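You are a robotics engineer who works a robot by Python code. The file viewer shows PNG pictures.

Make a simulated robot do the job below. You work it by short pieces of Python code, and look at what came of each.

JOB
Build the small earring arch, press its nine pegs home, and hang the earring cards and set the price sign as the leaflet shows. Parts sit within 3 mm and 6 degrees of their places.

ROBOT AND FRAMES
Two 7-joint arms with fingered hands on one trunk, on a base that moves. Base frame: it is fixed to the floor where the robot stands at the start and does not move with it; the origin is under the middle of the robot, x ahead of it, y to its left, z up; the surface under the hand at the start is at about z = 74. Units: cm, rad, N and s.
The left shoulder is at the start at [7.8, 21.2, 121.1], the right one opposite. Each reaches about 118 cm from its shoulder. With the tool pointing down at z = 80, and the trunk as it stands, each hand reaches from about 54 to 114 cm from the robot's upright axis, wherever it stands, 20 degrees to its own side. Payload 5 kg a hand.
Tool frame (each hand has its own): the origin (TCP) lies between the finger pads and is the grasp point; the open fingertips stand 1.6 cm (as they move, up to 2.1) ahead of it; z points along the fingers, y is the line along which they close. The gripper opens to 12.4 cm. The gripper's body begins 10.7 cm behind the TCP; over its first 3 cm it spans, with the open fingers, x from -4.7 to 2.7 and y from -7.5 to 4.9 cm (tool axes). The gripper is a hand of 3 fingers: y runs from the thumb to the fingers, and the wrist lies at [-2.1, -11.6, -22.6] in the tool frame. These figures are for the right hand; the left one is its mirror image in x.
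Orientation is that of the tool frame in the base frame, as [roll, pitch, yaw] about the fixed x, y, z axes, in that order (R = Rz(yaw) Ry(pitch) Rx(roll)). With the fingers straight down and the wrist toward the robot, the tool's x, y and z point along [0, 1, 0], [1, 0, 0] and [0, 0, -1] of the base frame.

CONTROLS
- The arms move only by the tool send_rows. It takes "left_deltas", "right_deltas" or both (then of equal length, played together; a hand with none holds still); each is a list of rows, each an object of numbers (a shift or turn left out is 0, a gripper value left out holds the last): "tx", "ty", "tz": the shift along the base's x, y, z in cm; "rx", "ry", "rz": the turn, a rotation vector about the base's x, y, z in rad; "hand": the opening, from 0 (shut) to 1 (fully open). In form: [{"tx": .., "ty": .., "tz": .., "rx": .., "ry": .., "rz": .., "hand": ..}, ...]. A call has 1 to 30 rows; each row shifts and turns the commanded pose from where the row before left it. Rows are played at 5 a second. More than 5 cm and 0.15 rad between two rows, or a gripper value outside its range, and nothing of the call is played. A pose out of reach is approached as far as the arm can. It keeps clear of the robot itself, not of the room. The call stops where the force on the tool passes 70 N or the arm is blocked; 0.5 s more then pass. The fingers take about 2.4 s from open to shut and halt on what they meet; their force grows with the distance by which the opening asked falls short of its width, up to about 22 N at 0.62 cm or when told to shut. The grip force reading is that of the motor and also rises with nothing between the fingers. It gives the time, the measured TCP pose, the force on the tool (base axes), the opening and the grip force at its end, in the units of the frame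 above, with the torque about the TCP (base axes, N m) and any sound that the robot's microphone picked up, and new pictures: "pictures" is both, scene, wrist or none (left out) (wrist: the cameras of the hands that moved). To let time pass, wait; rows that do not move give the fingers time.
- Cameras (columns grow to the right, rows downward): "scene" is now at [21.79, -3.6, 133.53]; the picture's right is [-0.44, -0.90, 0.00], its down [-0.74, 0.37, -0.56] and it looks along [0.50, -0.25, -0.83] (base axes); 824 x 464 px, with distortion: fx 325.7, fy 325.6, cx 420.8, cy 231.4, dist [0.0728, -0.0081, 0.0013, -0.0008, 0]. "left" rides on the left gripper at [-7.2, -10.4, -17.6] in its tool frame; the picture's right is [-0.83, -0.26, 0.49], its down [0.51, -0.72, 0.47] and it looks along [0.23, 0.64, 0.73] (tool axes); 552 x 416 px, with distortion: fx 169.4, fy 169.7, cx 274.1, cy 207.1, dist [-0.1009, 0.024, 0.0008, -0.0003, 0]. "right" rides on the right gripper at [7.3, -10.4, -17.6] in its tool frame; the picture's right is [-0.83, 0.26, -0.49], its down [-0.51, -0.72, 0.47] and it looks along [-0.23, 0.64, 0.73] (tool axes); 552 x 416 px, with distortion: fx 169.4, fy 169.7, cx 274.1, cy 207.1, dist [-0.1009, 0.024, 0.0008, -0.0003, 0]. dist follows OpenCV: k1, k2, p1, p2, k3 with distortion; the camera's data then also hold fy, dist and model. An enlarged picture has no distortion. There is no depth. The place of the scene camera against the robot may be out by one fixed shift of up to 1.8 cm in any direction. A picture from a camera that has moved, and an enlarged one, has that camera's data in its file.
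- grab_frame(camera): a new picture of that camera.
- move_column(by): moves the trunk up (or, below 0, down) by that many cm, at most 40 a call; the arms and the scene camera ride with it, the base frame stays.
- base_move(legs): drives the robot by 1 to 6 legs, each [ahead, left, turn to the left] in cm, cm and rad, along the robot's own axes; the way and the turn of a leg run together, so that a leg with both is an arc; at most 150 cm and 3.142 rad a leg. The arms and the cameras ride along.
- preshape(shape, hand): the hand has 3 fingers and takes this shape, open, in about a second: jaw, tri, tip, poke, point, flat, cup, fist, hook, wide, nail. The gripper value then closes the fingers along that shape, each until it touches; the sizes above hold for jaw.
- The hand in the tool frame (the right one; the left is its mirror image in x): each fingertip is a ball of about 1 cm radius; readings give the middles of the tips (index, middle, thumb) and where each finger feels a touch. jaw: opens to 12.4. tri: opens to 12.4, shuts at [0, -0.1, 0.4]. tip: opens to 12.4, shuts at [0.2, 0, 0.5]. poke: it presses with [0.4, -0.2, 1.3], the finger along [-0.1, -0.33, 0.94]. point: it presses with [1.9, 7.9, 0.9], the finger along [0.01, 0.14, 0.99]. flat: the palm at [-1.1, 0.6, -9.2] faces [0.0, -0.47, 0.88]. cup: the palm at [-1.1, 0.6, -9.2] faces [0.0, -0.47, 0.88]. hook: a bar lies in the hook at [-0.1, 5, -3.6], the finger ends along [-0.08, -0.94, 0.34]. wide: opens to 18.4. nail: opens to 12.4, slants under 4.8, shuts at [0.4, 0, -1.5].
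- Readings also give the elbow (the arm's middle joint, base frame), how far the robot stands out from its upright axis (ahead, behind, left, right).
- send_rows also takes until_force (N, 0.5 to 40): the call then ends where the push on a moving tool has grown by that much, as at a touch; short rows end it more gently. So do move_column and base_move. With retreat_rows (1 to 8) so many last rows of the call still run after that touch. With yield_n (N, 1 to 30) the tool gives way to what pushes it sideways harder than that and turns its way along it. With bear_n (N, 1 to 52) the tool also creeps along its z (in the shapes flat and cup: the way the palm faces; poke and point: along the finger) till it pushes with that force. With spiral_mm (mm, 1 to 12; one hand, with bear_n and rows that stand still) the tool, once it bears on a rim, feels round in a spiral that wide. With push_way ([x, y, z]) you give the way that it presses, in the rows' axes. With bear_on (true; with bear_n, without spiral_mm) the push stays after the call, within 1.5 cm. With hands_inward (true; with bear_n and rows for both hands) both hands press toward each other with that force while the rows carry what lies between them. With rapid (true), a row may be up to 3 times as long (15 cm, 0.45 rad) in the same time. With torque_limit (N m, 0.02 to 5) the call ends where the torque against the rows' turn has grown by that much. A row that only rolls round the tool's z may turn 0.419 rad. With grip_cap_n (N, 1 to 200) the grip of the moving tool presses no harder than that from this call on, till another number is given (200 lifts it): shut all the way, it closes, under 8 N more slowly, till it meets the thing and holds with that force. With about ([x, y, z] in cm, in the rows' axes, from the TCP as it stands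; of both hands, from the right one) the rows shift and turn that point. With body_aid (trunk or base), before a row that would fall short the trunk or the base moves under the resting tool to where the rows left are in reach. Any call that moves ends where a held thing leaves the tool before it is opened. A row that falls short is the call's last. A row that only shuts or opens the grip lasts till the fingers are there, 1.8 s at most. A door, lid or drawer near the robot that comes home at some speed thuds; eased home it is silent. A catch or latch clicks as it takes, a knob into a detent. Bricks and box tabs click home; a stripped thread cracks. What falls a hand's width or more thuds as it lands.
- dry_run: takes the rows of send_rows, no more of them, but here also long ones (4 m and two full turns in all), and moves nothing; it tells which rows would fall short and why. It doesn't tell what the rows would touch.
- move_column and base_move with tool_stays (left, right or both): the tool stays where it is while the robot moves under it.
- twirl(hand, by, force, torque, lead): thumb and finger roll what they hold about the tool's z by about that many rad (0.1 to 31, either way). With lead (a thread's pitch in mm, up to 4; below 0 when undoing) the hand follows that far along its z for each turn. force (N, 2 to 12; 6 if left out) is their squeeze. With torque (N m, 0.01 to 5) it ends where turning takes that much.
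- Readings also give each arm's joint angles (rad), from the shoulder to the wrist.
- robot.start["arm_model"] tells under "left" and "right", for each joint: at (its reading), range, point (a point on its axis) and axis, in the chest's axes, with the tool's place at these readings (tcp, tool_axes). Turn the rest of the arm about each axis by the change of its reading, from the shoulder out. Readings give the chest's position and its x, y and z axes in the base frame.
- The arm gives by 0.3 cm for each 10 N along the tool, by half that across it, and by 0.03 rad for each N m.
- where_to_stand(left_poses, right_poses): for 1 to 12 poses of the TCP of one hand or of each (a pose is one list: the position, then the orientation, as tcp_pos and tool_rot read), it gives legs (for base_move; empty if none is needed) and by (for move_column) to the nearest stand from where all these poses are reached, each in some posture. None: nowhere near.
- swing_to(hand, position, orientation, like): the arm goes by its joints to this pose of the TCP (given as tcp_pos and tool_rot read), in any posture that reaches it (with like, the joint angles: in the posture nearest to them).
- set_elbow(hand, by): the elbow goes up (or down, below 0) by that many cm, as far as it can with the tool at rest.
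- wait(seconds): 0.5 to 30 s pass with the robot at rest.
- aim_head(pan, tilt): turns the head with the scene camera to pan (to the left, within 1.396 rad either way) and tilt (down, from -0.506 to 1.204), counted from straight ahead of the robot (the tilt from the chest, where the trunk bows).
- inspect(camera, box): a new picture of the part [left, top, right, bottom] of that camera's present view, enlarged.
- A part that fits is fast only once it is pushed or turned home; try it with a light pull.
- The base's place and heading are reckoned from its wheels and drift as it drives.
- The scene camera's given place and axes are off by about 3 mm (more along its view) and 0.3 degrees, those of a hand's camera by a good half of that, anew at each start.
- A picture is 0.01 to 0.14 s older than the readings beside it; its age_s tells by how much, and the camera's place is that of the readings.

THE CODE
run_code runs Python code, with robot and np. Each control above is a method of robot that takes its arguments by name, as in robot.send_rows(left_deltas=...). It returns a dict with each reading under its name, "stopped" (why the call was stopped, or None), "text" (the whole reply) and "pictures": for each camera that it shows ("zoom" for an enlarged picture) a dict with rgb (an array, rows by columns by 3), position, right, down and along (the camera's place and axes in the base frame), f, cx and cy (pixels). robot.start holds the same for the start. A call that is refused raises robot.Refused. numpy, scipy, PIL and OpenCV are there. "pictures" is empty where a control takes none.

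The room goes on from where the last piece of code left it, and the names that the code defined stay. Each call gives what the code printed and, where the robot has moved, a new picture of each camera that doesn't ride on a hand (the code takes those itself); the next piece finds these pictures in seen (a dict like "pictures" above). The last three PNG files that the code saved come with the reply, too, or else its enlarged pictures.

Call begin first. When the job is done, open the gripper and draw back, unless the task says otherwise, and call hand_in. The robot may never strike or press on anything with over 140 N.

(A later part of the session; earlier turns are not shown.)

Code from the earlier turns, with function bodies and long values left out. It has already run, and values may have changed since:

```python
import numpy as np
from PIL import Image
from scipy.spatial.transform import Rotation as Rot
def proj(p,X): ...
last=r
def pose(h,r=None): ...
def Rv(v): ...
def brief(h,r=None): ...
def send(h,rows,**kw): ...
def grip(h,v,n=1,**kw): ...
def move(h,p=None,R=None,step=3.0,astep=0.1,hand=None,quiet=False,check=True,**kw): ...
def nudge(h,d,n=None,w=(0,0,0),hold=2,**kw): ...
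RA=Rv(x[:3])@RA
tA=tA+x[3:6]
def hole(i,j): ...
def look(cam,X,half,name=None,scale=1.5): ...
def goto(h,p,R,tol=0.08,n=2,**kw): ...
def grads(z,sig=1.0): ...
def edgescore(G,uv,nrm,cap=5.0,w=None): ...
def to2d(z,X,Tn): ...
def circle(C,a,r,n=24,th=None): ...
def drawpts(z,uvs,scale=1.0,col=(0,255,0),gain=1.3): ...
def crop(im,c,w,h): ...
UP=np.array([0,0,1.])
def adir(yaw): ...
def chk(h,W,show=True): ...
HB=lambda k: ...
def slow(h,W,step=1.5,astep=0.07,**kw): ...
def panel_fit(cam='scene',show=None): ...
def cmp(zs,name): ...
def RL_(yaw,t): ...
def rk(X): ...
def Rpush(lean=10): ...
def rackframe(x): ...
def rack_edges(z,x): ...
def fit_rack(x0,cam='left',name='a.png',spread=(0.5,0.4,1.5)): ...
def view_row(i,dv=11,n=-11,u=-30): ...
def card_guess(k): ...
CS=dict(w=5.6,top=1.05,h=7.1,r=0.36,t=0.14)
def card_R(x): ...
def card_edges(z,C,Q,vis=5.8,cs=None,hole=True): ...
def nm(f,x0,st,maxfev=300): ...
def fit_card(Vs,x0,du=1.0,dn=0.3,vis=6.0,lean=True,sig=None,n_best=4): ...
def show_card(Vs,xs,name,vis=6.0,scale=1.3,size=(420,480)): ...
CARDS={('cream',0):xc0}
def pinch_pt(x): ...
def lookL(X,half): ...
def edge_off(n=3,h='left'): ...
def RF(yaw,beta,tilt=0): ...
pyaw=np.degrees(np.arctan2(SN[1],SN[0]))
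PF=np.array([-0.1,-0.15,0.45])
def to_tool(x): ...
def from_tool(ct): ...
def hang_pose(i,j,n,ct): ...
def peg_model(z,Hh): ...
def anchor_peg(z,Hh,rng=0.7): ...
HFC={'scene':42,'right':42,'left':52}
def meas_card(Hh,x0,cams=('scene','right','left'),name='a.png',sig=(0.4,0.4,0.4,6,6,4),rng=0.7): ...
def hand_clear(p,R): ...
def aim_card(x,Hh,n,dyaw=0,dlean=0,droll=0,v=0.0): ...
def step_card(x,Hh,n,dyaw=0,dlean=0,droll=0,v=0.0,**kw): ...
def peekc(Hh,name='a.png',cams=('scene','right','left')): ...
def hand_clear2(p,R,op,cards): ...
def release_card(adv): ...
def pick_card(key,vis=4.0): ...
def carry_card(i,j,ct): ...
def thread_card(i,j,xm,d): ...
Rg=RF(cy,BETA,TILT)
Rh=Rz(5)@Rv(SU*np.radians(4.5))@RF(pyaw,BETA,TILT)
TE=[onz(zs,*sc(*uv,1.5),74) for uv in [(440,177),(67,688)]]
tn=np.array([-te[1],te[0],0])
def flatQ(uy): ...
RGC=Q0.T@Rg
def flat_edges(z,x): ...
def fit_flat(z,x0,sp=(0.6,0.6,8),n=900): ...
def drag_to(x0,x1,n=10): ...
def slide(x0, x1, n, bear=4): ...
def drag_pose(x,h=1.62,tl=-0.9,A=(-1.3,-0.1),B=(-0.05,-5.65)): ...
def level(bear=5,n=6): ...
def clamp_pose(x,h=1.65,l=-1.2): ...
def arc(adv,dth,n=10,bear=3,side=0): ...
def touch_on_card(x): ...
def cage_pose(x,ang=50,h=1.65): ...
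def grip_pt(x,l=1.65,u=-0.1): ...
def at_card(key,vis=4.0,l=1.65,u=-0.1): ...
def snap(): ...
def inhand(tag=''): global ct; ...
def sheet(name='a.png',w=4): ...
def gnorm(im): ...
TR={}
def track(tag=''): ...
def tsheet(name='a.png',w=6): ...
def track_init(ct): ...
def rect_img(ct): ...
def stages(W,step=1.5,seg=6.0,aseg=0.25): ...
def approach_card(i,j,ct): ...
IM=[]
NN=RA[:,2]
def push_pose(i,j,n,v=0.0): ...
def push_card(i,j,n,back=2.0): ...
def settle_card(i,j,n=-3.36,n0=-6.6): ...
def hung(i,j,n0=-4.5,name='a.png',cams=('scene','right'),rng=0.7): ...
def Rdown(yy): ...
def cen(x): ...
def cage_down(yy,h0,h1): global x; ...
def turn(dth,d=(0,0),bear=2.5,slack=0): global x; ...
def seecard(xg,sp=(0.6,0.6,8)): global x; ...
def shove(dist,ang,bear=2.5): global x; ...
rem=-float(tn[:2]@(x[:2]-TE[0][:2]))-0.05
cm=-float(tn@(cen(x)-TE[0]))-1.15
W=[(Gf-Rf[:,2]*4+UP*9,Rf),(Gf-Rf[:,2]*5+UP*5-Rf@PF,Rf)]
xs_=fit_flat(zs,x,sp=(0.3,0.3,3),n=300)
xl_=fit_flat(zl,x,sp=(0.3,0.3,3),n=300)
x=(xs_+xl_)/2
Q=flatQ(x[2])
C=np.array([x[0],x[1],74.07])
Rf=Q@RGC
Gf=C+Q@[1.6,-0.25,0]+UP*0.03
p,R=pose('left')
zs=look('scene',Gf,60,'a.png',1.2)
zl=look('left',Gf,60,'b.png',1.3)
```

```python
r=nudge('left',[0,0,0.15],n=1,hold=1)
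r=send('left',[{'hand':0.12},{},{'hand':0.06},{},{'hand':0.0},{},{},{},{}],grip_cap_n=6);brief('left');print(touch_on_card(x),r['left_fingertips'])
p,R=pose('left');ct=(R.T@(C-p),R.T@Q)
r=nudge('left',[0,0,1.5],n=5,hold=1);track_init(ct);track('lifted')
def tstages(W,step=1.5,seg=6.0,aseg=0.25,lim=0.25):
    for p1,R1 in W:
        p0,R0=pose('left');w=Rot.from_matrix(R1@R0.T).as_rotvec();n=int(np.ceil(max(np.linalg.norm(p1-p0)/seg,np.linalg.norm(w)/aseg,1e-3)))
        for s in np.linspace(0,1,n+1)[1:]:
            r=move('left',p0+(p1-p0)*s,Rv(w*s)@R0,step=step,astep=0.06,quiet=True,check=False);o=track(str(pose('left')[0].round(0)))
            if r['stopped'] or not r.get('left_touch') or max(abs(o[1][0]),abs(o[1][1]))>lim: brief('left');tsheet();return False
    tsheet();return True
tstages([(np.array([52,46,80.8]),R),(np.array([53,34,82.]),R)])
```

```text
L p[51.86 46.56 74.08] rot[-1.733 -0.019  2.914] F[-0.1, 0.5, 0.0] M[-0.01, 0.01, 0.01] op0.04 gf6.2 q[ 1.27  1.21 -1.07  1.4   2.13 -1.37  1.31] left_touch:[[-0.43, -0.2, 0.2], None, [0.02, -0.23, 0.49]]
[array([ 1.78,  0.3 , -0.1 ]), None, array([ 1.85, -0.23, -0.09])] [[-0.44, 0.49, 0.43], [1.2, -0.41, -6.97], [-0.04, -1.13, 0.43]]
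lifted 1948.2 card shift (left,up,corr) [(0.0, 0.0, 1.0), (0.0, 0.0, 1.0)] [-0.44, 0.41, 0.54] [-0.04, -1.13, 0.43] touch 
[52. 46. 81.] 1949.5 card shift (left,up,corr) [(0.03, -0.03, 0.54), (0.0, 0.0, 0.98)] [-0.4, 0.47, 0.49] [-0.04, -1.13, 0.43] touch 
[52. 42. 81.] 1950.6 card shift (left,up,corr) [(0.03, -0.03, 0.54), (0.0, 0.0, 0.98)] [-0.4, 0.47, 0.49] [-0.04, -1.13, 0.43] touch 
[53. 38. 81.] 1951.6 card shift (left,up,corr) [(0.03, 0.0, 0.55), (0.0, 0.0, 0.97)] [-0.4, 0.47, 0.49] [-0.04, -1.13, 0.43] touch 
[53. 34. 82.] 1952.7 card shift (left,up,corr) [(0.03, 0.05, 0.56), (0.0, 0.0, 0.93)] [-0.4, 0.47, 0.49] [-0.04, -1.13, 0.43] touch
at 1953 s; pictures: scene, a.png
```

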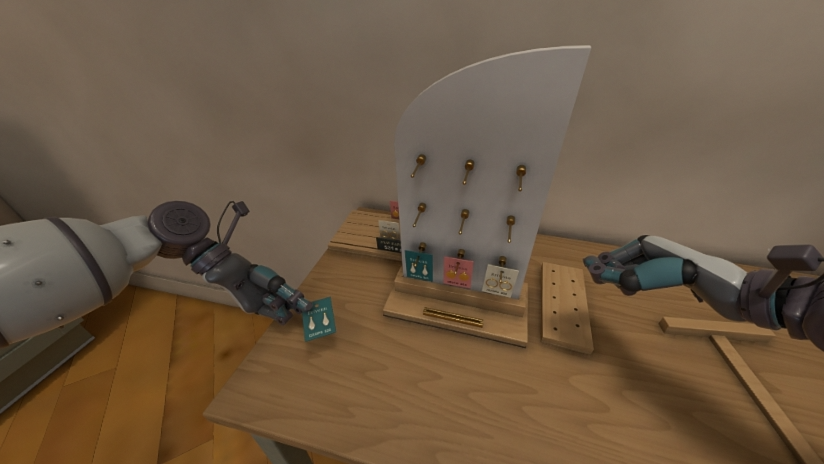

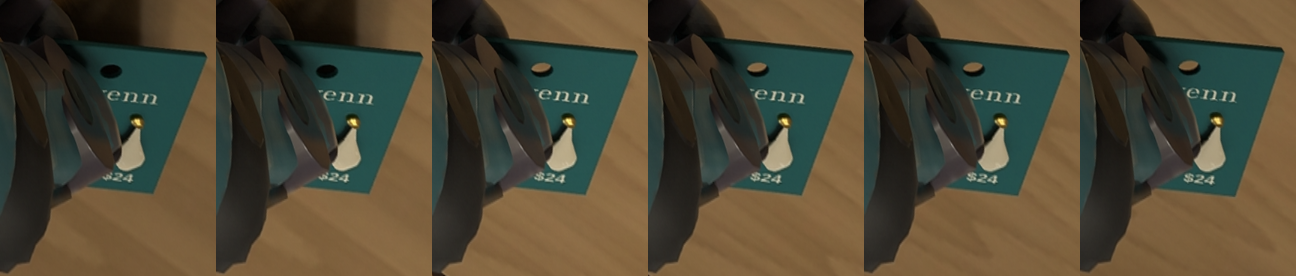

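```python
TR['ims']=TR['ims'][-1:]
ok=tstages([(np.array([53,31,85.]),Rh)],aseg=0.16,lim=0.6);print(ok)
```

```text
[53. 34. 82.] 1953.7 card shift (left,up,corr) [(0.03, 0.05, 0.54), (0.0, 0.0, 0.93)] [-0.4, 0.47, 0.49] [-0.04, -1.13, 0.43] touch 
[53. 34. 83.] 1954.7 card shift (left,up,corr) [(0.03, 0.05, 0.5), (0.0, 0.0, 0.92)] [-0.4, 0.47, 0.49] [-0.04, -1.13, 0.43] touch 
[53. 33. 83.] 1955.7 card shift (left,up,corr) [(0.03, 0.03, 0.49), (0.03, -0.03, 0.91)] [-0.4, 0.47, 0.49] [-0.04, -1.13, 0.43] touch 
[53. 33. 83.] 1956.8 card shift (left,up,corr) [(0.03, 0.03, 0.48), (0.03, -0.05, 0.9)] [-0.4, 0.47, 0.49] [-0.04, -1.13, 0.43] touch 
[53. 33. 84.] 1957.8 card shift (left,up,corr) [(0.03, 0.03, 0.44), (0.03, -0.05, 0.9)] [-0.4, 0.47, 0.49] [-0.04, -1.13, 0.43] touch 
[53. 32. 84.] 1958.8 card shift (left,up,corr) [(0.03, 0.03, 0.44), (0.03, -0.05, 0.88)] [-0.4, 0.47, 0.49] [-0.04, -1.13, 0.43] touch 
[53. 32. 84.] 1959.9 card shift (left,up,corr) [(0.05, 0.0, 0.4), (0.03, -0.08, 0.88)] [-0.4, 0.47, 0.49] [-0.04, -1.13, 0.43] touch 
[53. 32. 84.] 1961.1 card shift (left,up,corr) [(0.78, -4.88, 0.39), (0.03, -0.08, 0.86)] [-0.4, 0.47, 0.49] [-0.04, -1.13, 0.43] touch 
[53. 31. 85.] 1962.2 card shift (left,up,corr) [(1.12, -4.85, 0.38), (0.03, -0.1, 0.85)] [-0.4, 0.47, 0.49] [-0.04, -1.13, 0.43] touch 
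[53. 31. 85.] 1963.1 card shift (left,up,corr) [(0.93, -4.88, 0.39), (0.03, -0.1, 0.82)] [-0.4, 0.47, 0.49] [-0.04, -1.13, 0.43] touch 
True
at 1963 s; pictures: scene, a.png
```

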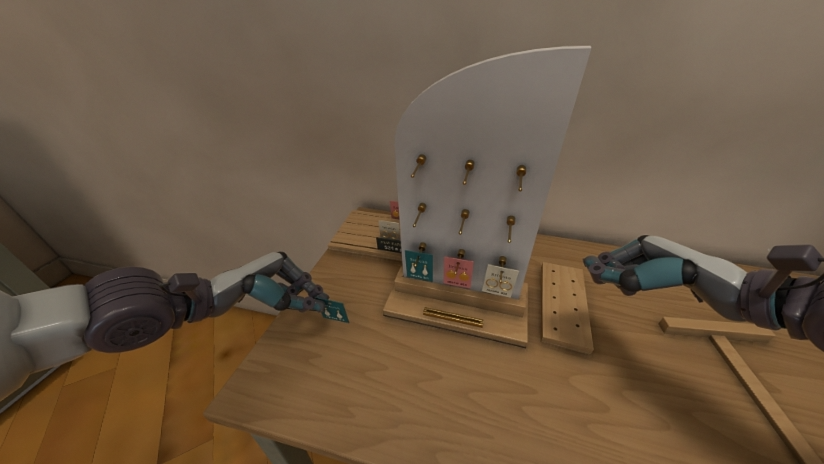

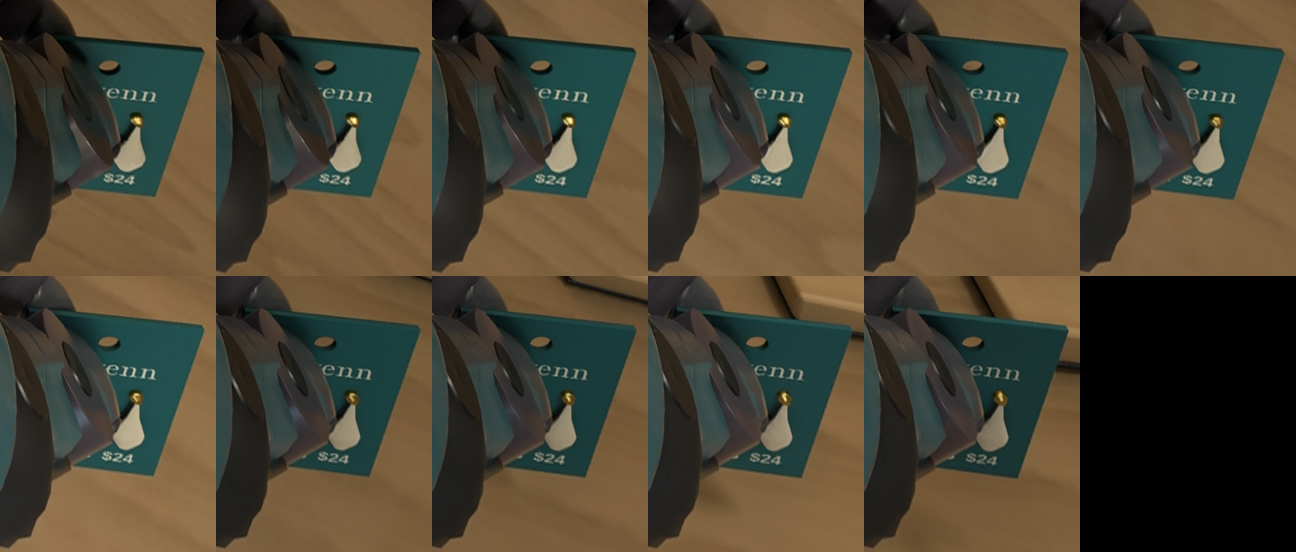

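```python
def inhand2(ct,sig=(0.3,0.3,0.3,10,12,6),cams=('left','scene'),name='a.png'):
    xg=from_tool(ct);Z=[look(c,xg[:3]-UP*2.5,50) for c in cams];G=[(grads(z,1.0),grads(z,3.0)) for z in Z];p,R=pose('left');sig=np.array(sig);F=np.array(last['left_fingertips']);pc=p+R@((F[0]+F[2])/2)
    def f(y,k=0):
        x=y[:6];s=0
        for n_,(z,g) in enumerate(zip(Z,G)):
            C=x[:3]+(0 if n_==0 else z['right']*y[6]+z['down']*y[7]);s+=edgescore(g[k],*card_edges(z,C,card_R(x),CS['h']),cap=4.0 if k==0 else 2.0)
        dn=card_R(x)[:,2]@(pc-x[:3]);return -s/len(Z)+0.004*(((x-xg)/sig)**2).sum()+0.004*((y[6:]/0.25)**2).sum()+0.005*(dn/0.12)**2
    rg=np.random.default_rng(0);c=[np.r_[xg+rg.normal(0,1,6)*sig*0.8,rg.normal(0,0.15,2)] for i in range(1500)];c.sort(key=lambda y:f(y,1))
    b=min((nm(f,nm(lambda y:f(y,1),y,[.1,.1,.1,2,2,2,.1,.1],300).x,[.05,.05,.05,1,1,1,.05,.05],500) for y in c[:4]),key=lambda s:s.fun);x=b.x[:6]
    print('card',x.round(2),'yaw-p',round(x[3]-pyaw,1),'pinch',(card_R(x).T@(pc-x[:3])).round(2),'score',round(-b.fun,2),b.x[6:].round(2));show_card(Z,[x],name,vis=CS['h'],size=(520,480));return to_tool(x),x
ct2,xq=inhand2(ct)
```

```text
card [52.75 28.74 84.98 -6.65 -8.67  2.24] yaw-p 1.2 pinch [ 1.57 -0.34 -0.27] score 0.53 [-0.01  0.03]
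at 1963 s; pictures: a.png
```

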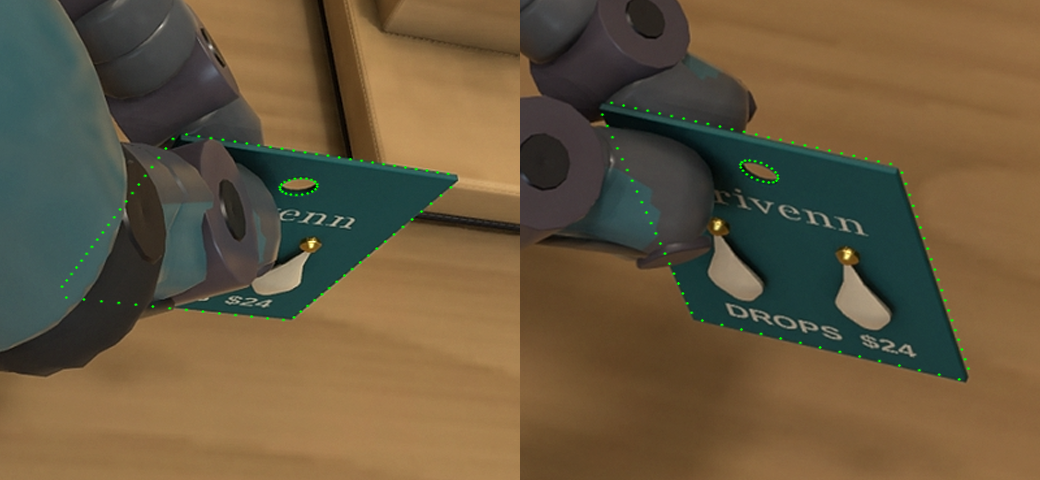

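```python
ct=ct2;xm,d=approach_card(1,2,ct)
```

```text
scene [0.05 0.27 0.23] 0.54; right [-0.    0.19  0.23] 0.4; left [0.11 0.19 0.28] 0.61; 
hole u,v,n [ 0.05  0.19 -8.62] yaw 1.3 lean -9.1 roll 2.5 score 0.57
scene [0.06 0.26 0.22] 0.55; right [-0.01  0.18  0.22] 0.4; left [0.17 0.27 0.47] 0.6; 
hole u,v,n [-0.01 -0.01 -7.65] yaw 0.2 lean -6.5 roll 2.5 score 0.52
{'panel': (np.float64(1.0), 'mid'), 'peg': (np.float64(0.24), 'mid', 4)}
at 1977 s; pictures: scene, a.png
```

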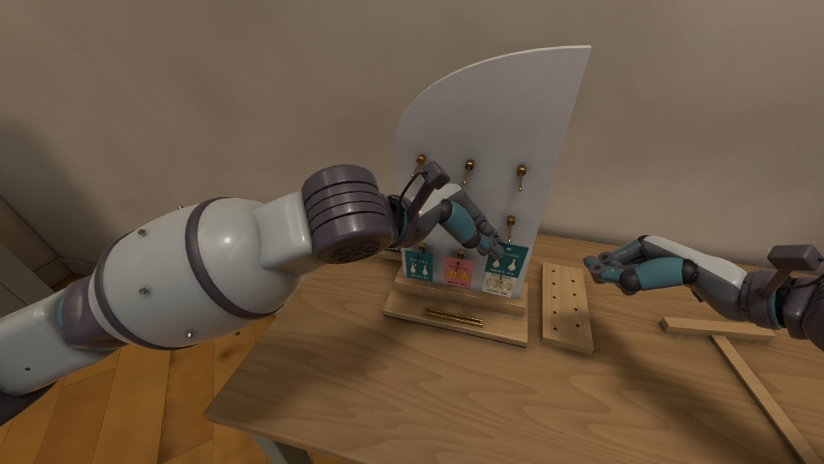

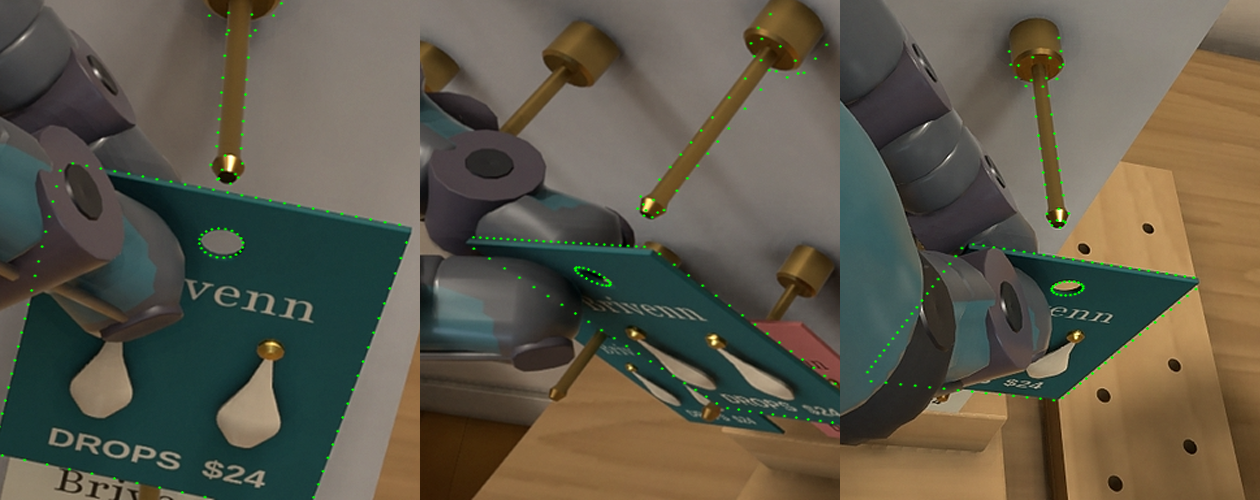

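```python
thread_card(1,2,xm,d)
```

```text
L p[57.78  0.17 99.44] rot[-3.124  0.861  1.65 ] F[0.3, 0.6, -0.5] M[-0.02, -0.01, 0.03] op0.04 gf6.2 q[ 1.47  0.73 -0.97  2.19  0.72 -1.06  1.7 ] left_touch:[[-0.23, -0.09, 0.4], None, [-0.21, -0.22, 0.31]]
at 1980 s; pictures: scene, a.png
```

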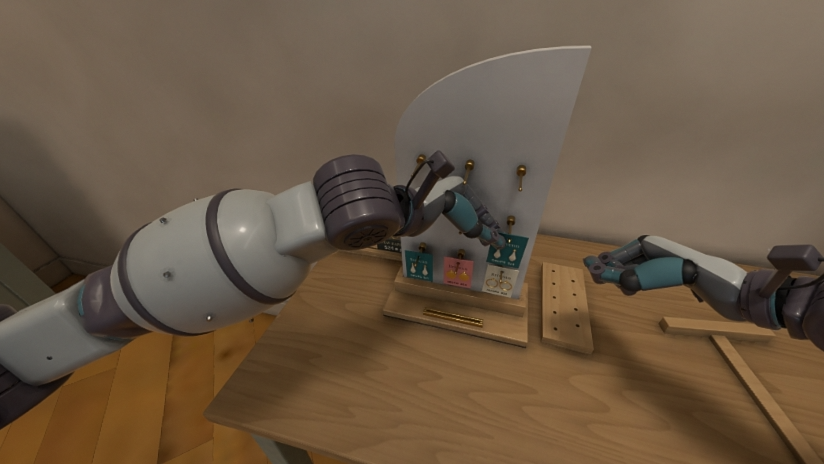

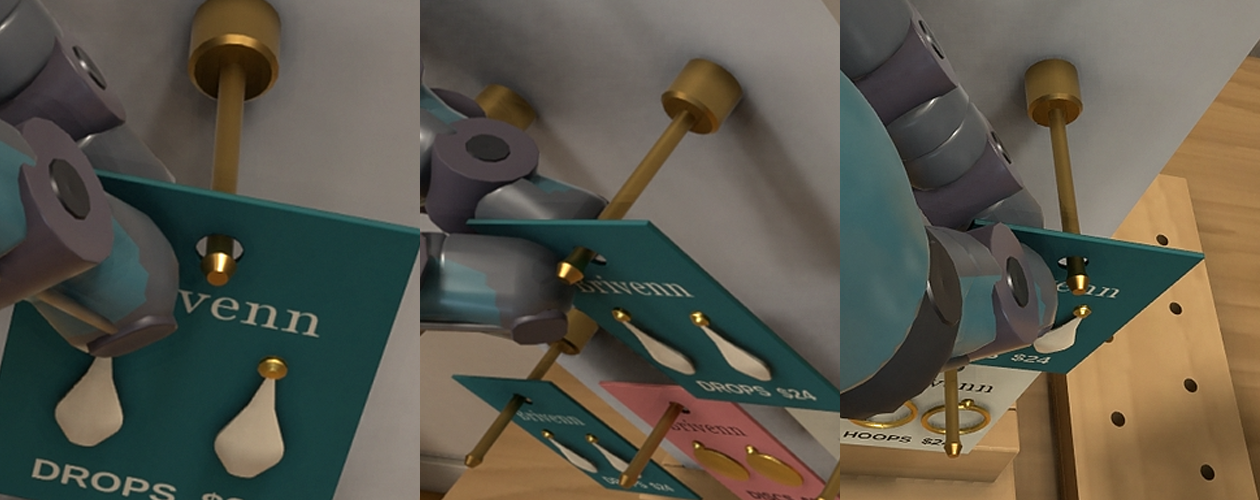

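```python
release_card(0.4); xh=hung(1,2,-4.8,rng=0.5)
```

```text
op 0.89 [None, [2.39, 4.58, -3.88], None]
L p[ 50.     4.17 101.48] rot[-3.122  0.863  1.655] F[0.1, 0.8, -0.5] M[0.0, -0.02, -0.01] op0.89 gf0.1 q[ 1.43  0.87 -0.92  2.4   0.74 -1.11  1.78]
scene [0.03 0.33 0.28] 0.39; right [-0.    0.26  0.3 ] 0.26; 
hole u,v,n [-0.04 -0.06 -4.81] yaw 2.8 lean -2.3 roll 0.6 score 0.66
at 1989 s; pictures: scene, a.png
```

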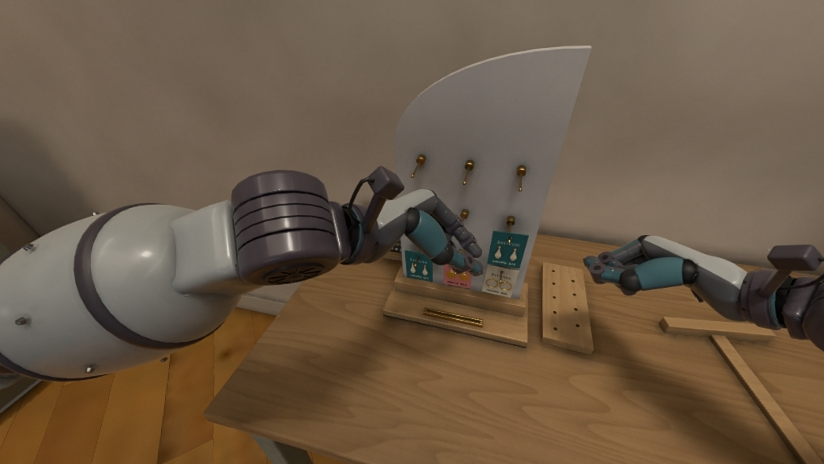

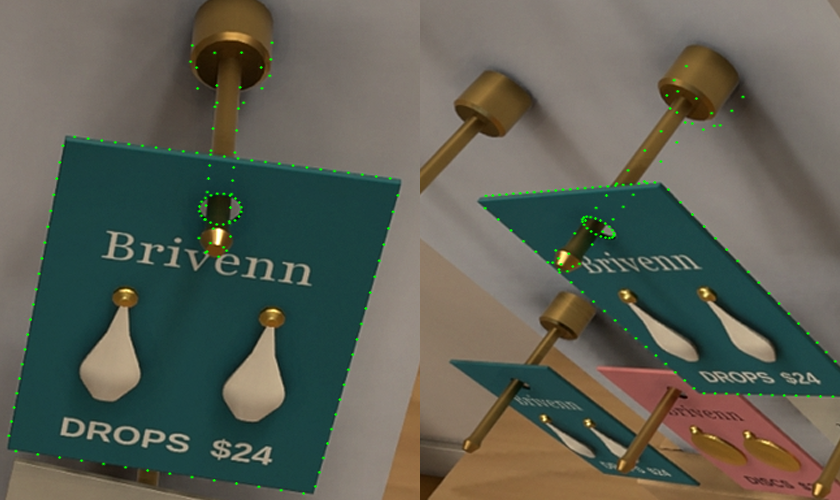

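```python
def peg_edges(z,Hh,a):
    T=Hh+a*0.9;v=T-a*4-z['position'];v/=np.linalg.norm(v);n=np.cross(a,v);n/=np.linalg.norm(n);X=[];Tn=[];Wt=[]
    for r_,s0,s1,k,w in [(0.69,1.0,2.0,8,1.0),(0.2,2.6,4.6,8,0.6),(0.2,4.7,6.35,10,1.0)]:
        for sg in (-1,1): s=np.linspace(s0,s1,k);X.append(T-s[:,None]*a+sg*r_*n);Tn.append(np.tile(a,(k,1)));Wt+=[w]*k
    for s,r_,k,w in [(2.15,0.6,20,1.0),(6.95,0.16,8,1.5),(6.72,0.27,10,1.5)]:
        c,t=circle(T-s*a,a,r_,k);X.append(c);Tn.append(t);Wt+=[w]*k
    return to2d(z,np.vstack(X),np.vstack(Tn))+(np.array(Wt),)
def peg_tilt(i,j,cams=('scene','right')):
    Hh=hole(i,j);Z=[look(c,Hh-NN*3,HFC[c]) for c in cams];G=[(grads(z,1.0),grads(z,2.2)) for z in Z]
    def md(y,n_):
        z=Z[n_];a=RA@np.array([-np.radians(y[0]),-np.radians(y[1]),1.0]);a/=np.linalg.norm(a);return peg_edges(z,Hh+z['right']*y[2+2*n_]+z['down']*y[3+2*n_],a)
    def f(y,k=0):
        s=0
        for n_ in range(len(Z)): uv,nr,w=md(y,n_);s+=edgescore(G[n_][k],uv,nr,4.0,w)
        return -s/len(Z)
    rg=np.random.default_rng(0);c=[np.r_[rg.normal(0,1.5),rg.normal(-2,2.5),rg.normal(0,0.13,2*len(Z))] for _ in range(700)];c.sort(key=lambda y:f(y,1))
    b=min((nm(f,nm(lambda y:f(y,1),y,[1,1]+[.08]*2*len(Z),250).x,[.5,.5]+[.04]*2*len(Z),300) for y in c[:5]),key=lambda s:s.fun)
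    print((i,j),'tip left/up deg',b.x[:2].round(1),'shifts',b.x[2:].round(2),'score',round(-b.fun,2))
    return np.hstack([crop(drawpts(z,[md(b.x,n_)[0][::2]],0.9),proj(z,[Hh-NN*3])[0]*0.9,260,300) for n_,z in enumerate(Z)])
slow('left',[(tA+RA@[24,25,-14],Rh)],3,0.1)
ims={(i,j):peg_tilt(i,j) for i in (0,1,2) for j in range(3)}
Image.fromarray(np.vstack([np.hstack([ims[(i,j)] for j in range(3)]) for i in (2,1,0)])).save('a.png')
```

```text
L p[ 53.16  30.58 101.21] rot[3.086 0.867 1.611] F[-0.1, 0.3, 0.3] M[-0.03, 0.02, -0.01] op0.89 gf0.1 q[ 1.26  1.51 -0.82  2.24  1.4  -0.47  1.16]
(0, 0) tip left/up deg [ 0.1 -2.4] shifts [-0.01  0.07 -0.1   0.01] score 0.5
(0, 1) tip left/up deg [ 1.7 -2.9] shifts [-0.02  0.08 -0.07 -0.05] score 0.38
(0, 2) tip left/up deg [-0.3 -0.5] shifts [-0.06  0.22 -0.08  0.09] score 0.37
(1, 0) tip left/up deg [ 0.2 -2. ] shifts [-0.03  0.15 -0.27  0.15] score 0.58
(1, 1) tip left/up deg [ 2.3 -2.2] shifts [-0.06  0.17 -0.29  0.2 ] score 0.56
(1, 2) tip left/up deg [-0.3 -3.3] shifts [-0.01  0.17 -0.21  0.18] score 0.47
(2, 0) tip left/up deg [ 0.1 -1.1] shifts [-0.09  0.24 -0.25  0.09] score 0.47
(2, 1) tip left/up deg [-0.2 -2.2] shifts [-0.05  0.22 -0.44  0.21] score 0.47
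(2, 2) tip left/up deg [-0.1 -1.8] shifts [-0.03  0.25 -0.21  0.04] score 0.45
at 1992 s; pictures: scene, a.png
```

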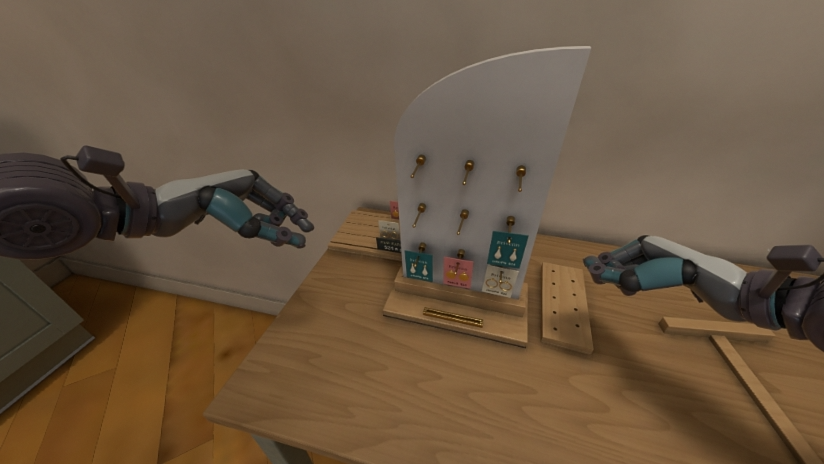

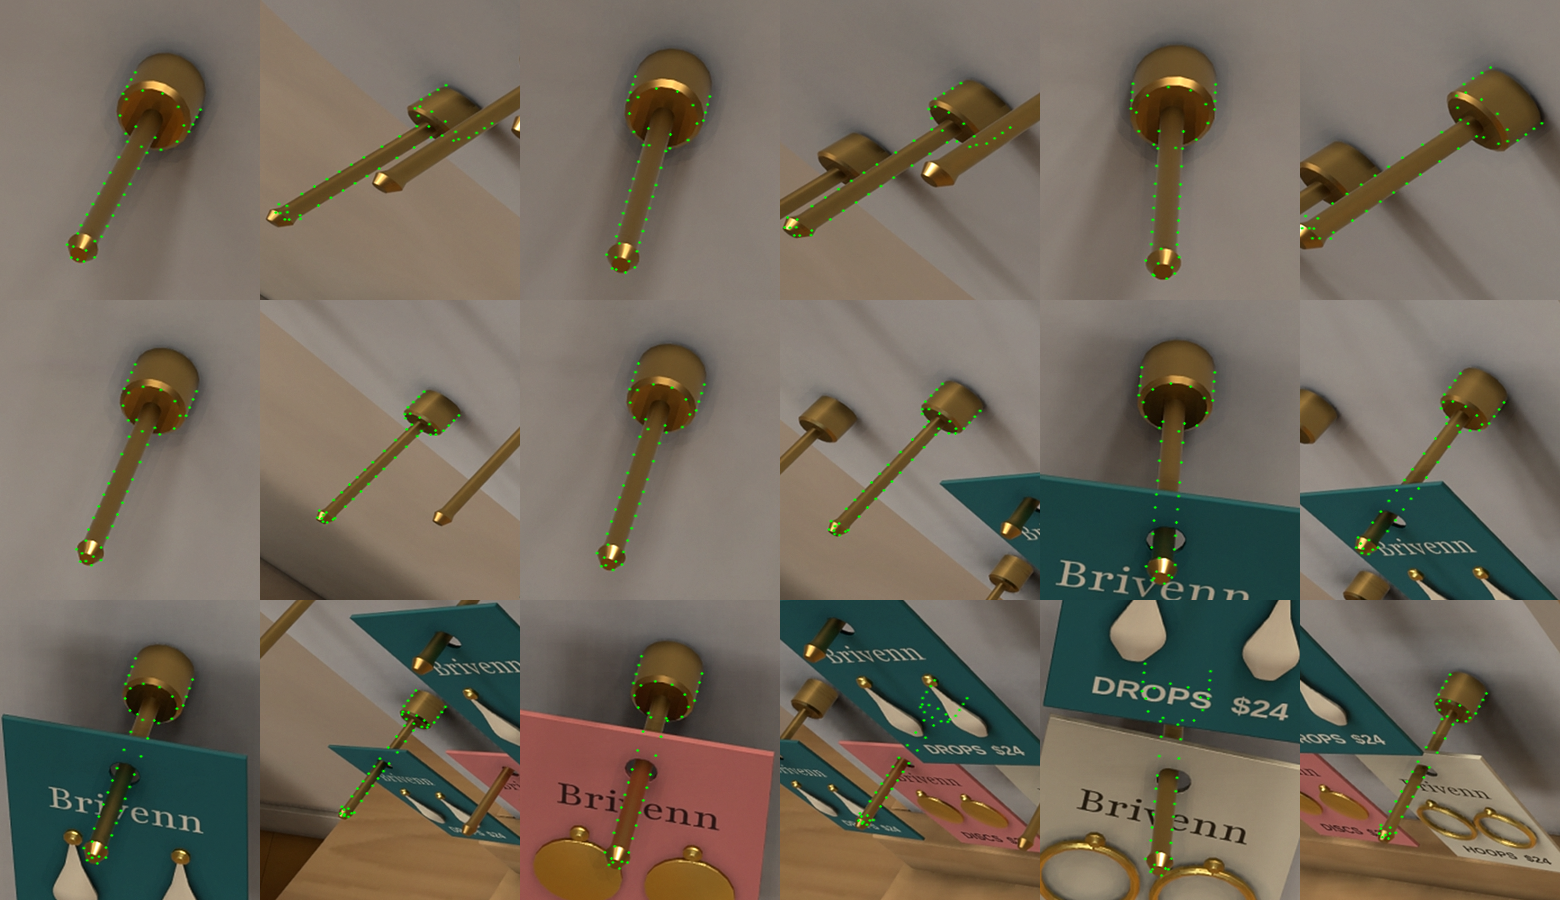

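```python
def take_card(key):
    global ct
    xk=CARDS[key];G=grip_pt(xk,1.68,-0.15)
    r=move('left',G-Rg[:,2]*3-Rg@PF,Rg,step=1.0,quiet=True)
    r=goto('left',G-Rg@PF,Rg,step=0.6,until_force=2.5)
    assert np.linalg.norm(pose('left')[0]+Rg@PF-G)<0.4
    r=send('left',[{'hand':0.1},{'hand':0.06},{'hand':0.0},{},{},{}],grip_cap_n=6);ct=to_tool(xk)
    r=nudge('left',[0,0,1.8],n=8,hold=1);brief('left');assert np.linalg.norm(r['left_wrist_force'])<2.6
    r=nudge('left',[0,0,4],n=4,hold=1);r=nudge('left',[0,0,4],n=4,hold=1);assert r.get('left_touch');print(r['left_fingertips'])
    ct=(ct[0],ct[1]@Rv(np.radians([-8,-3,0])));IM.clear();g,s=inhand();sheet('c.png',1);assert s>0.33
def to_front(i):
    p,R=pose('left');zz=max(92,hole(i,0)[2]);stages([(np.array([min(p[0],82),29.5,92.]),R),(np.array([70,30,(92+zz)/2]),R),(np.array([54,28,zz]),Rh)])
s=at_card(('cream',1));assert s>0.38
take_card(('cream',1))
```

```text
[ 1.28  1.45 -0.82  2.24  1.31 -0.52  1.24] 0.0 {}
[ 1.41  1.09 -0.77  1.63  1.72 -0.69  0.53] 0.0 {}
[ 1.42  0.84 -0.84  1.37  1.66 -0.63  0.4 ] 0.0 {'wall': (11.1, 'pip')}
[ 1.38  0.82 -0.83  1.34  1.68 -0.61  0.33] 0.0 {'wall': (11.1, 'pip')}
L p[82.25 30.02 86.01] rot[2.97  0.872 1.472] F[0.4, -0.1, 0.3] M[-0.02, 0.0, 0.05] op1.79 gf0.0 q[ 1.4   0.83 -0.86  1.33  1.7  -0.6   0.32]
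card ('cream', 1) [ 0.09 -0.13  0.02 -0.65 -1.02 -0.42] 0.56
L p[82.81 25.8  82.77] rot[2.97  0.879 1.471] F[0.4, -0.2, 0.0] M[0.05, 0.04, 0.0] op0.0 gf5.7 q[ 1.38  0.76 -0.88  1.31  1.66 -0.55  0.35] left_touch:[[-0.18, -0.17, 0.5], None, [-0.15, -0.36, 0.4]]
[[-0.41, 0.38, 0.51], [1.29, -0.31, -7.12], [-0.09, -1.26, 0.42]]
 2006.3 pinch on card [1.75 0.06 0.03] rel rot [-13.9  -3.1   1.4] score 0.53 [-0.41, 0.38, 0.51] [-0.09, -1.26, 0.42] touch
at 2006 s; pictures: scene, b.png, c.png
```

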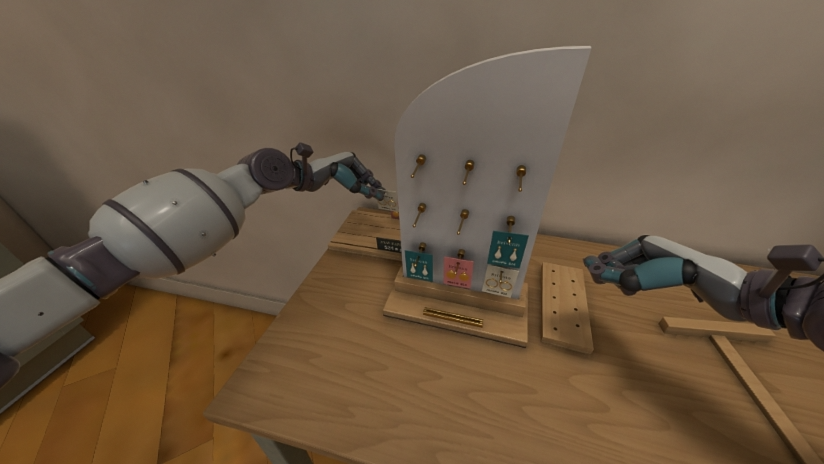

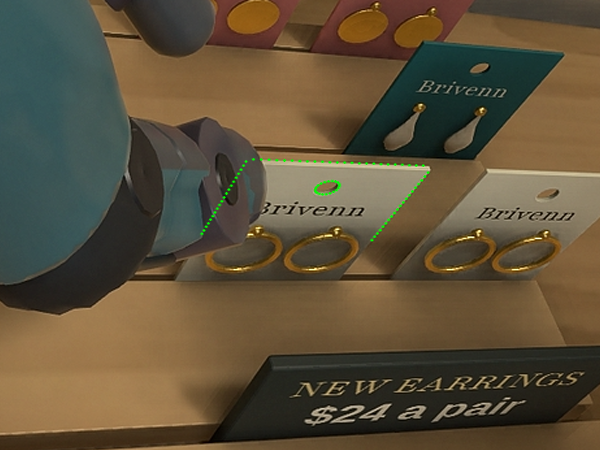

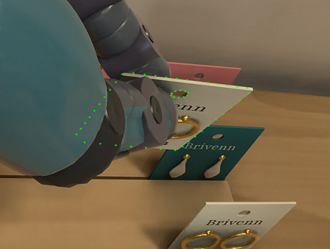

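```python
to_front(1);print(last['left_fingertips']);ct,xq=inhand2(ct,sig=(0.25,0.25,0.25,4,4,3),name='b.png');xm,d=approach_card(1,1,ct);print(last['left_fingertips'])
```

```text
[[-0.41, 0.38, 0.51], [1.29, -0.31, -7.12], [0.01, -1.17, 0.25]]
card [ 53.51  26.13  99.97  -4.84 -10.43   1.61] yaw-p 3.0 pinch [ 1.62 -0.14 -0.11] score 0.52 [-0.32 -0.08]
scene [-0.24  0.26  0.25] 0.37; right [-0.1   0.05  0.39] 0.46; left [0.02 0.3  0.37] 0.45; 
hole u,v,n [ 0.06  0.49 -8.4 ] yaw 3.1 lean -10.9 roll 1.6 score 0.53
scene [-0.24  0.26  0.25] 0.38; right [-0.15  0.07  0.57] 0.47; left [0.05 0.2  0.31] 0.45; 
hole u,v,n [ 0.02 -0.04 -7.65] yaw -0.3 lean -7.7 roll 1.8 score 0.51
{'panel': (np.float64(0.61), 'idx'), 'peg': (np.float64(0.24), 'idx', 4)}
[[-0.41, 0.38, 0.51], [1.29, -0.31, -7.12], [0.01, -1.17, 0.25]]
at 2023 s; pictures: scene, b.png, a.png
```

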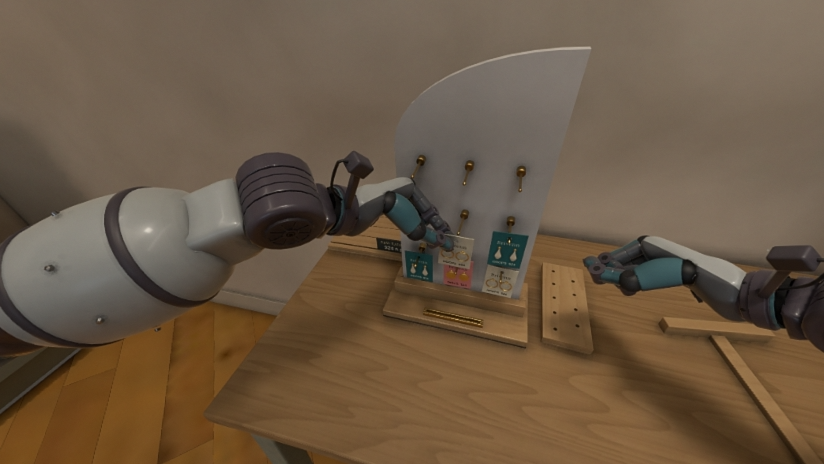

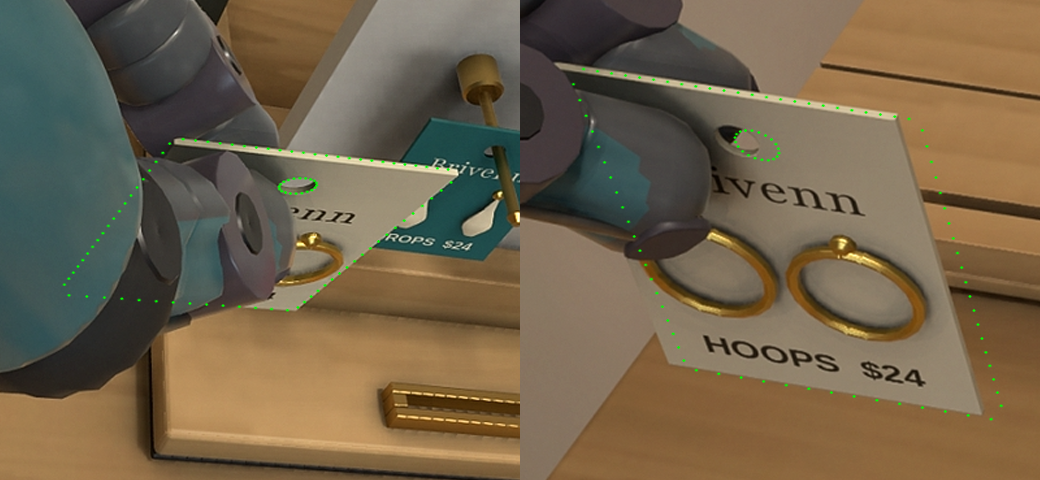

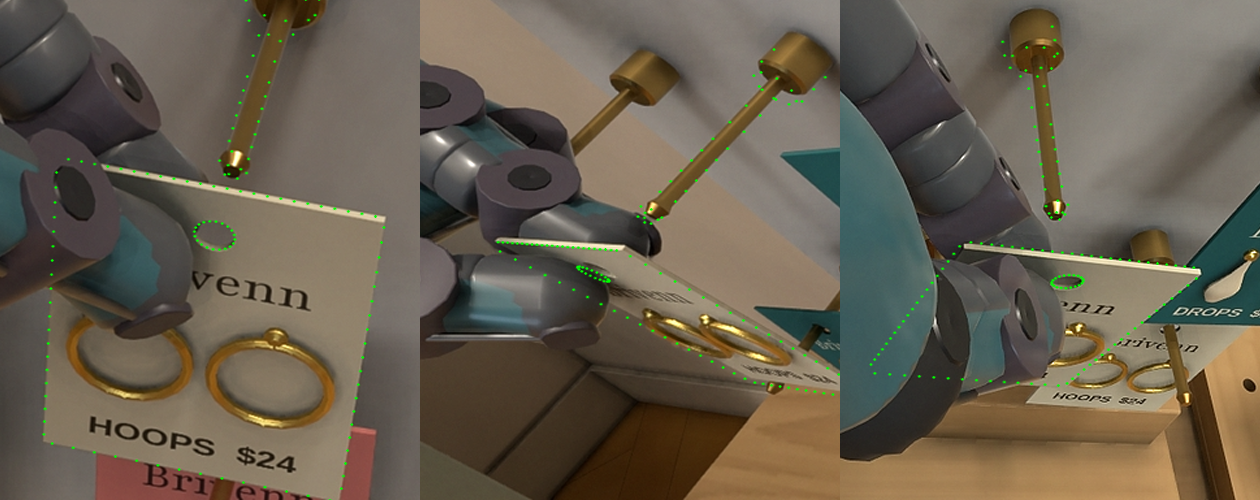

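```python
thread_card(1,1,xm,d)
```

```text
L p[58.98  7.83 99.36] rot[-3.118  0.856  1.614] F[-0.8, -0.6, -0.4] M[0.04, 0.0, 0.0] op0.0 gf5.6 q[ 1.44  0.89 -0.92  2.16  0.92 -0.92  1.52] left_touch:[[-0.2, -0.18, 0.55], None, [-0.22, -0.44, 0.32]]
at 2027 s; pictures: scene, a.png
```

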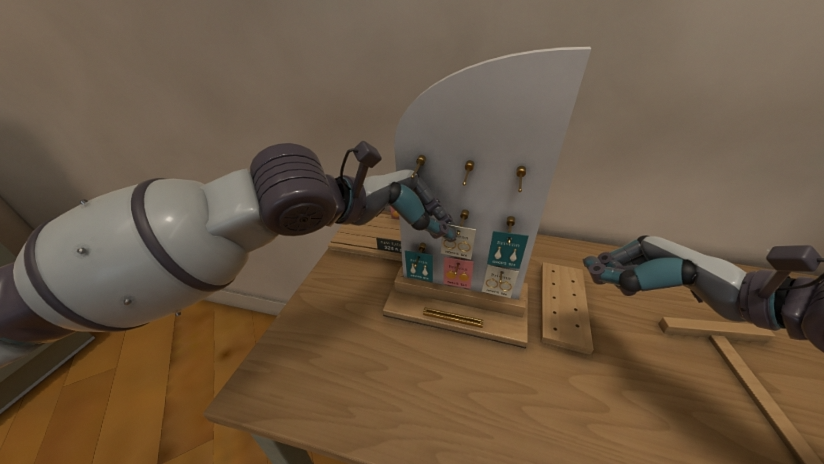

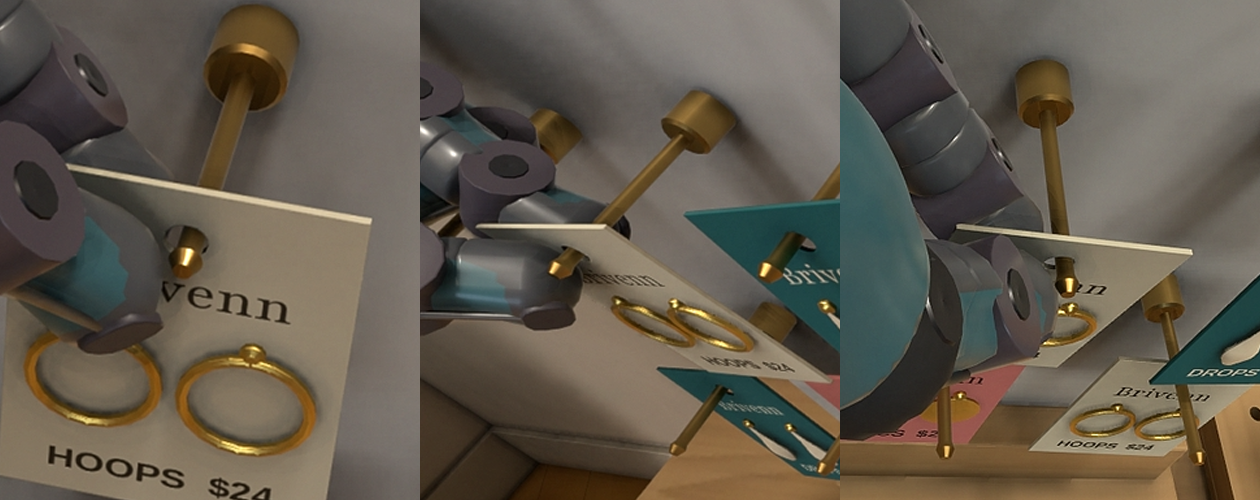

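```python
release_card(0.2); xh=hung(1,1,-4.9,rng=0.5)
```

```text
op 1.17 None
L p[ 51.13  11.71 101.3 ] rot[-3.118  0.856  1.616] F[0.8, -0.6, 0.5] M[-0.02, 0.0, -0.01] op1.21 gf0.0 q[ 1.39  1.07 -0.86  2.37  0.94 -0.91  1.61]
scene [-0.07  0.16  0.14] 0.38; right [ 0.11  0.03 -0.29] 0.36; 
hole u,v,n [ 0.13 -0.22 -5.45] yaw 1.1 lean -1.9 roll -1.4 score 0.42
at 2045 s; pictures: scene, a.png
```

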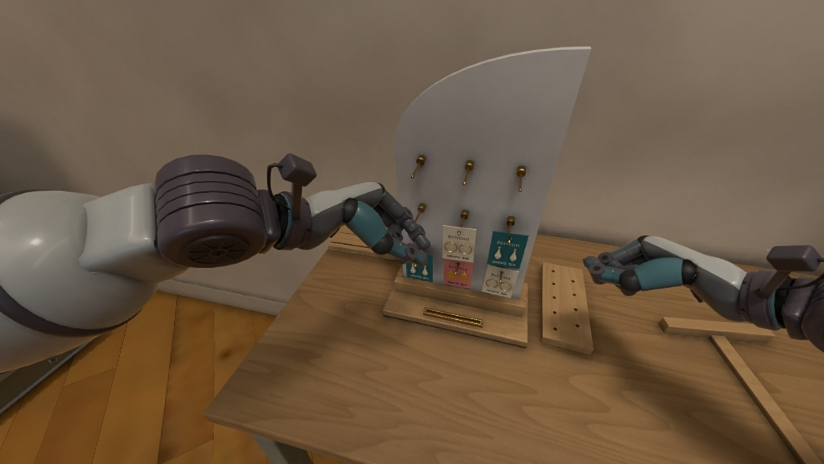

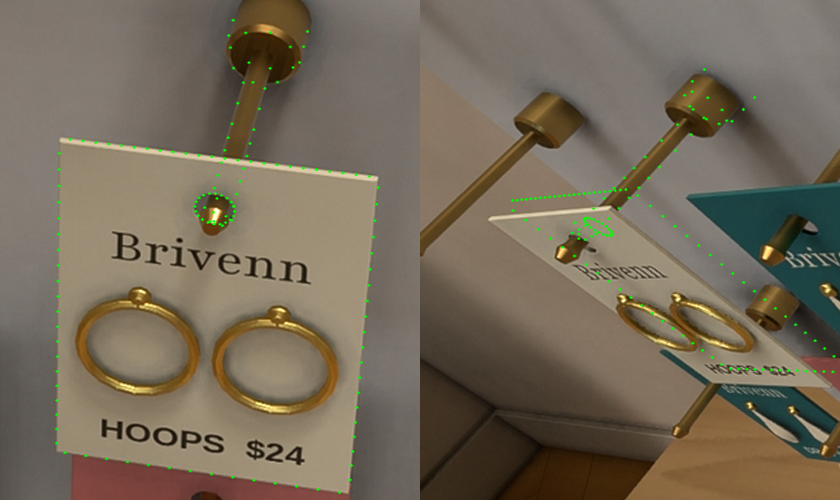

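```python
CARDS[('pink',1)][:2]=[91.9,22.9]
s=at_card(('pink',1));assert s>0.38
```

```text
[ 1.3   1.45 -0.84  2.24  1.31 -0.52  1.24] 0.0 {'panel': (6.5, 'pip'), 'pegs': (3.8, 'pip', 3)}
[ 1.42  1.09 -0.79  1.63  1.73 -0.68  0.52] 0.0 {}
[ 1.57  0.62 -0.83  0.98  1.74 -0.73  0.17] 0.0 {'wall': (1.4, 'pip')}
[ 1.53  0.6  -0.81  0.93  1.76 -0.71  0.09] 0.0 {'wall': (1.4, 'pip')}
L p[91.32 28.85 85.81] rot[2.968 0.875 1.477] F[0.7, -0.3, -0.2] M[-0.02, -0.02, 0.03] op2.11 gf0.0 q[ 1.52  0.6  -0.8   0.95  1.76 -0.71  0.1 ]
card ('pink', 1) [-0.13 -0.15 -0.   -0.62 -1.05  0.01] 0.56
at 2050 s; pictures: scene, b.png
```

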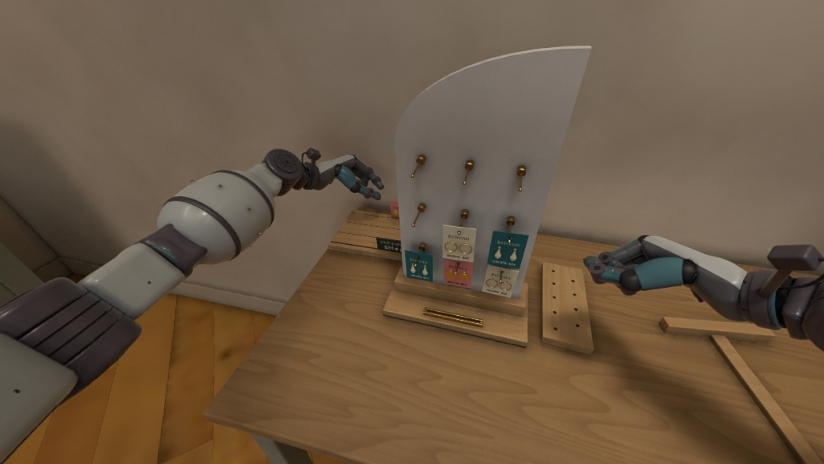

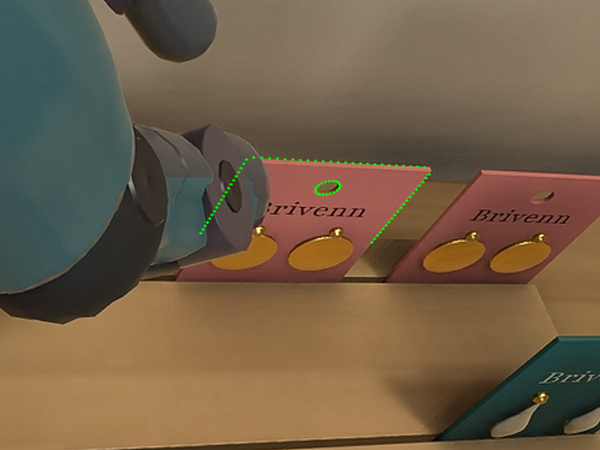

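```python
take_card(('pink',1));to_front(1);print(last['left_fingertips']);xm,d=approach_card(1,0,ct);print(last['left_fingertips'])
```

```text
L p[92.12 24.85 83.03] rot[2.961 0.869 1.468] F[-0.2, 0.6, 0.5] M[0.0, -0.01, 0.0] op0.0 gf6.6 q[ 1.52  0.54 -0.82  0.92  1.73 -0.66  0.09] left_touch:[[-0.17, 0.13, 0.31], None, [-0.19, -0.12, 0.41]]
[[-0.41, 0.77, 0.5], [1.22, -0.31, -7.27], [-0.04, -0.91, 0.36]]
 2062.7 pinch on card [ 1.58 -0.13 -0.06] rel rot [-8.6 -2.7 -0.9] score 0.47 [-0.41, 0.77, 0.5] [-0.04, -0.91, 0.36] touch 
[[-0.19, 0.8, 0.69], [1.22, -0.31, -7.27], [-0.02, -0.85, 0.29]]
scene [-0.18  0.22  0.23] 0.48; right [-0.07  0.03  0.3 ] 0.48; left [0.02 0.25 0.3 ] 0.47; 
hole u,v,n [ 0.04  0.2  -8.48] yaw 0.2 lean -4.2 roll 1.6 score 0.52
scene [-0.17  0.22  0.23] 0.47; right [-0.11  0.05  0.52] 0.47; left [-0.05  0.26  0.26] 0.48; 
hole u,v,n [ 0.01 -0.14 -7.58] yaw -0.5 lean -6.7 roll 2.2 score 0.54
{'panel': (np.float64(2.38), 'idx'), 'peg': (np.float64(0.28), 'idx', 3)}
[[-0.19, 0.8, 0.69], [1.22, -0.31, -7.27], [-0.02, -0.85, 0.29]]
at 2078 s; pictures: scene, c.png, a.png
```

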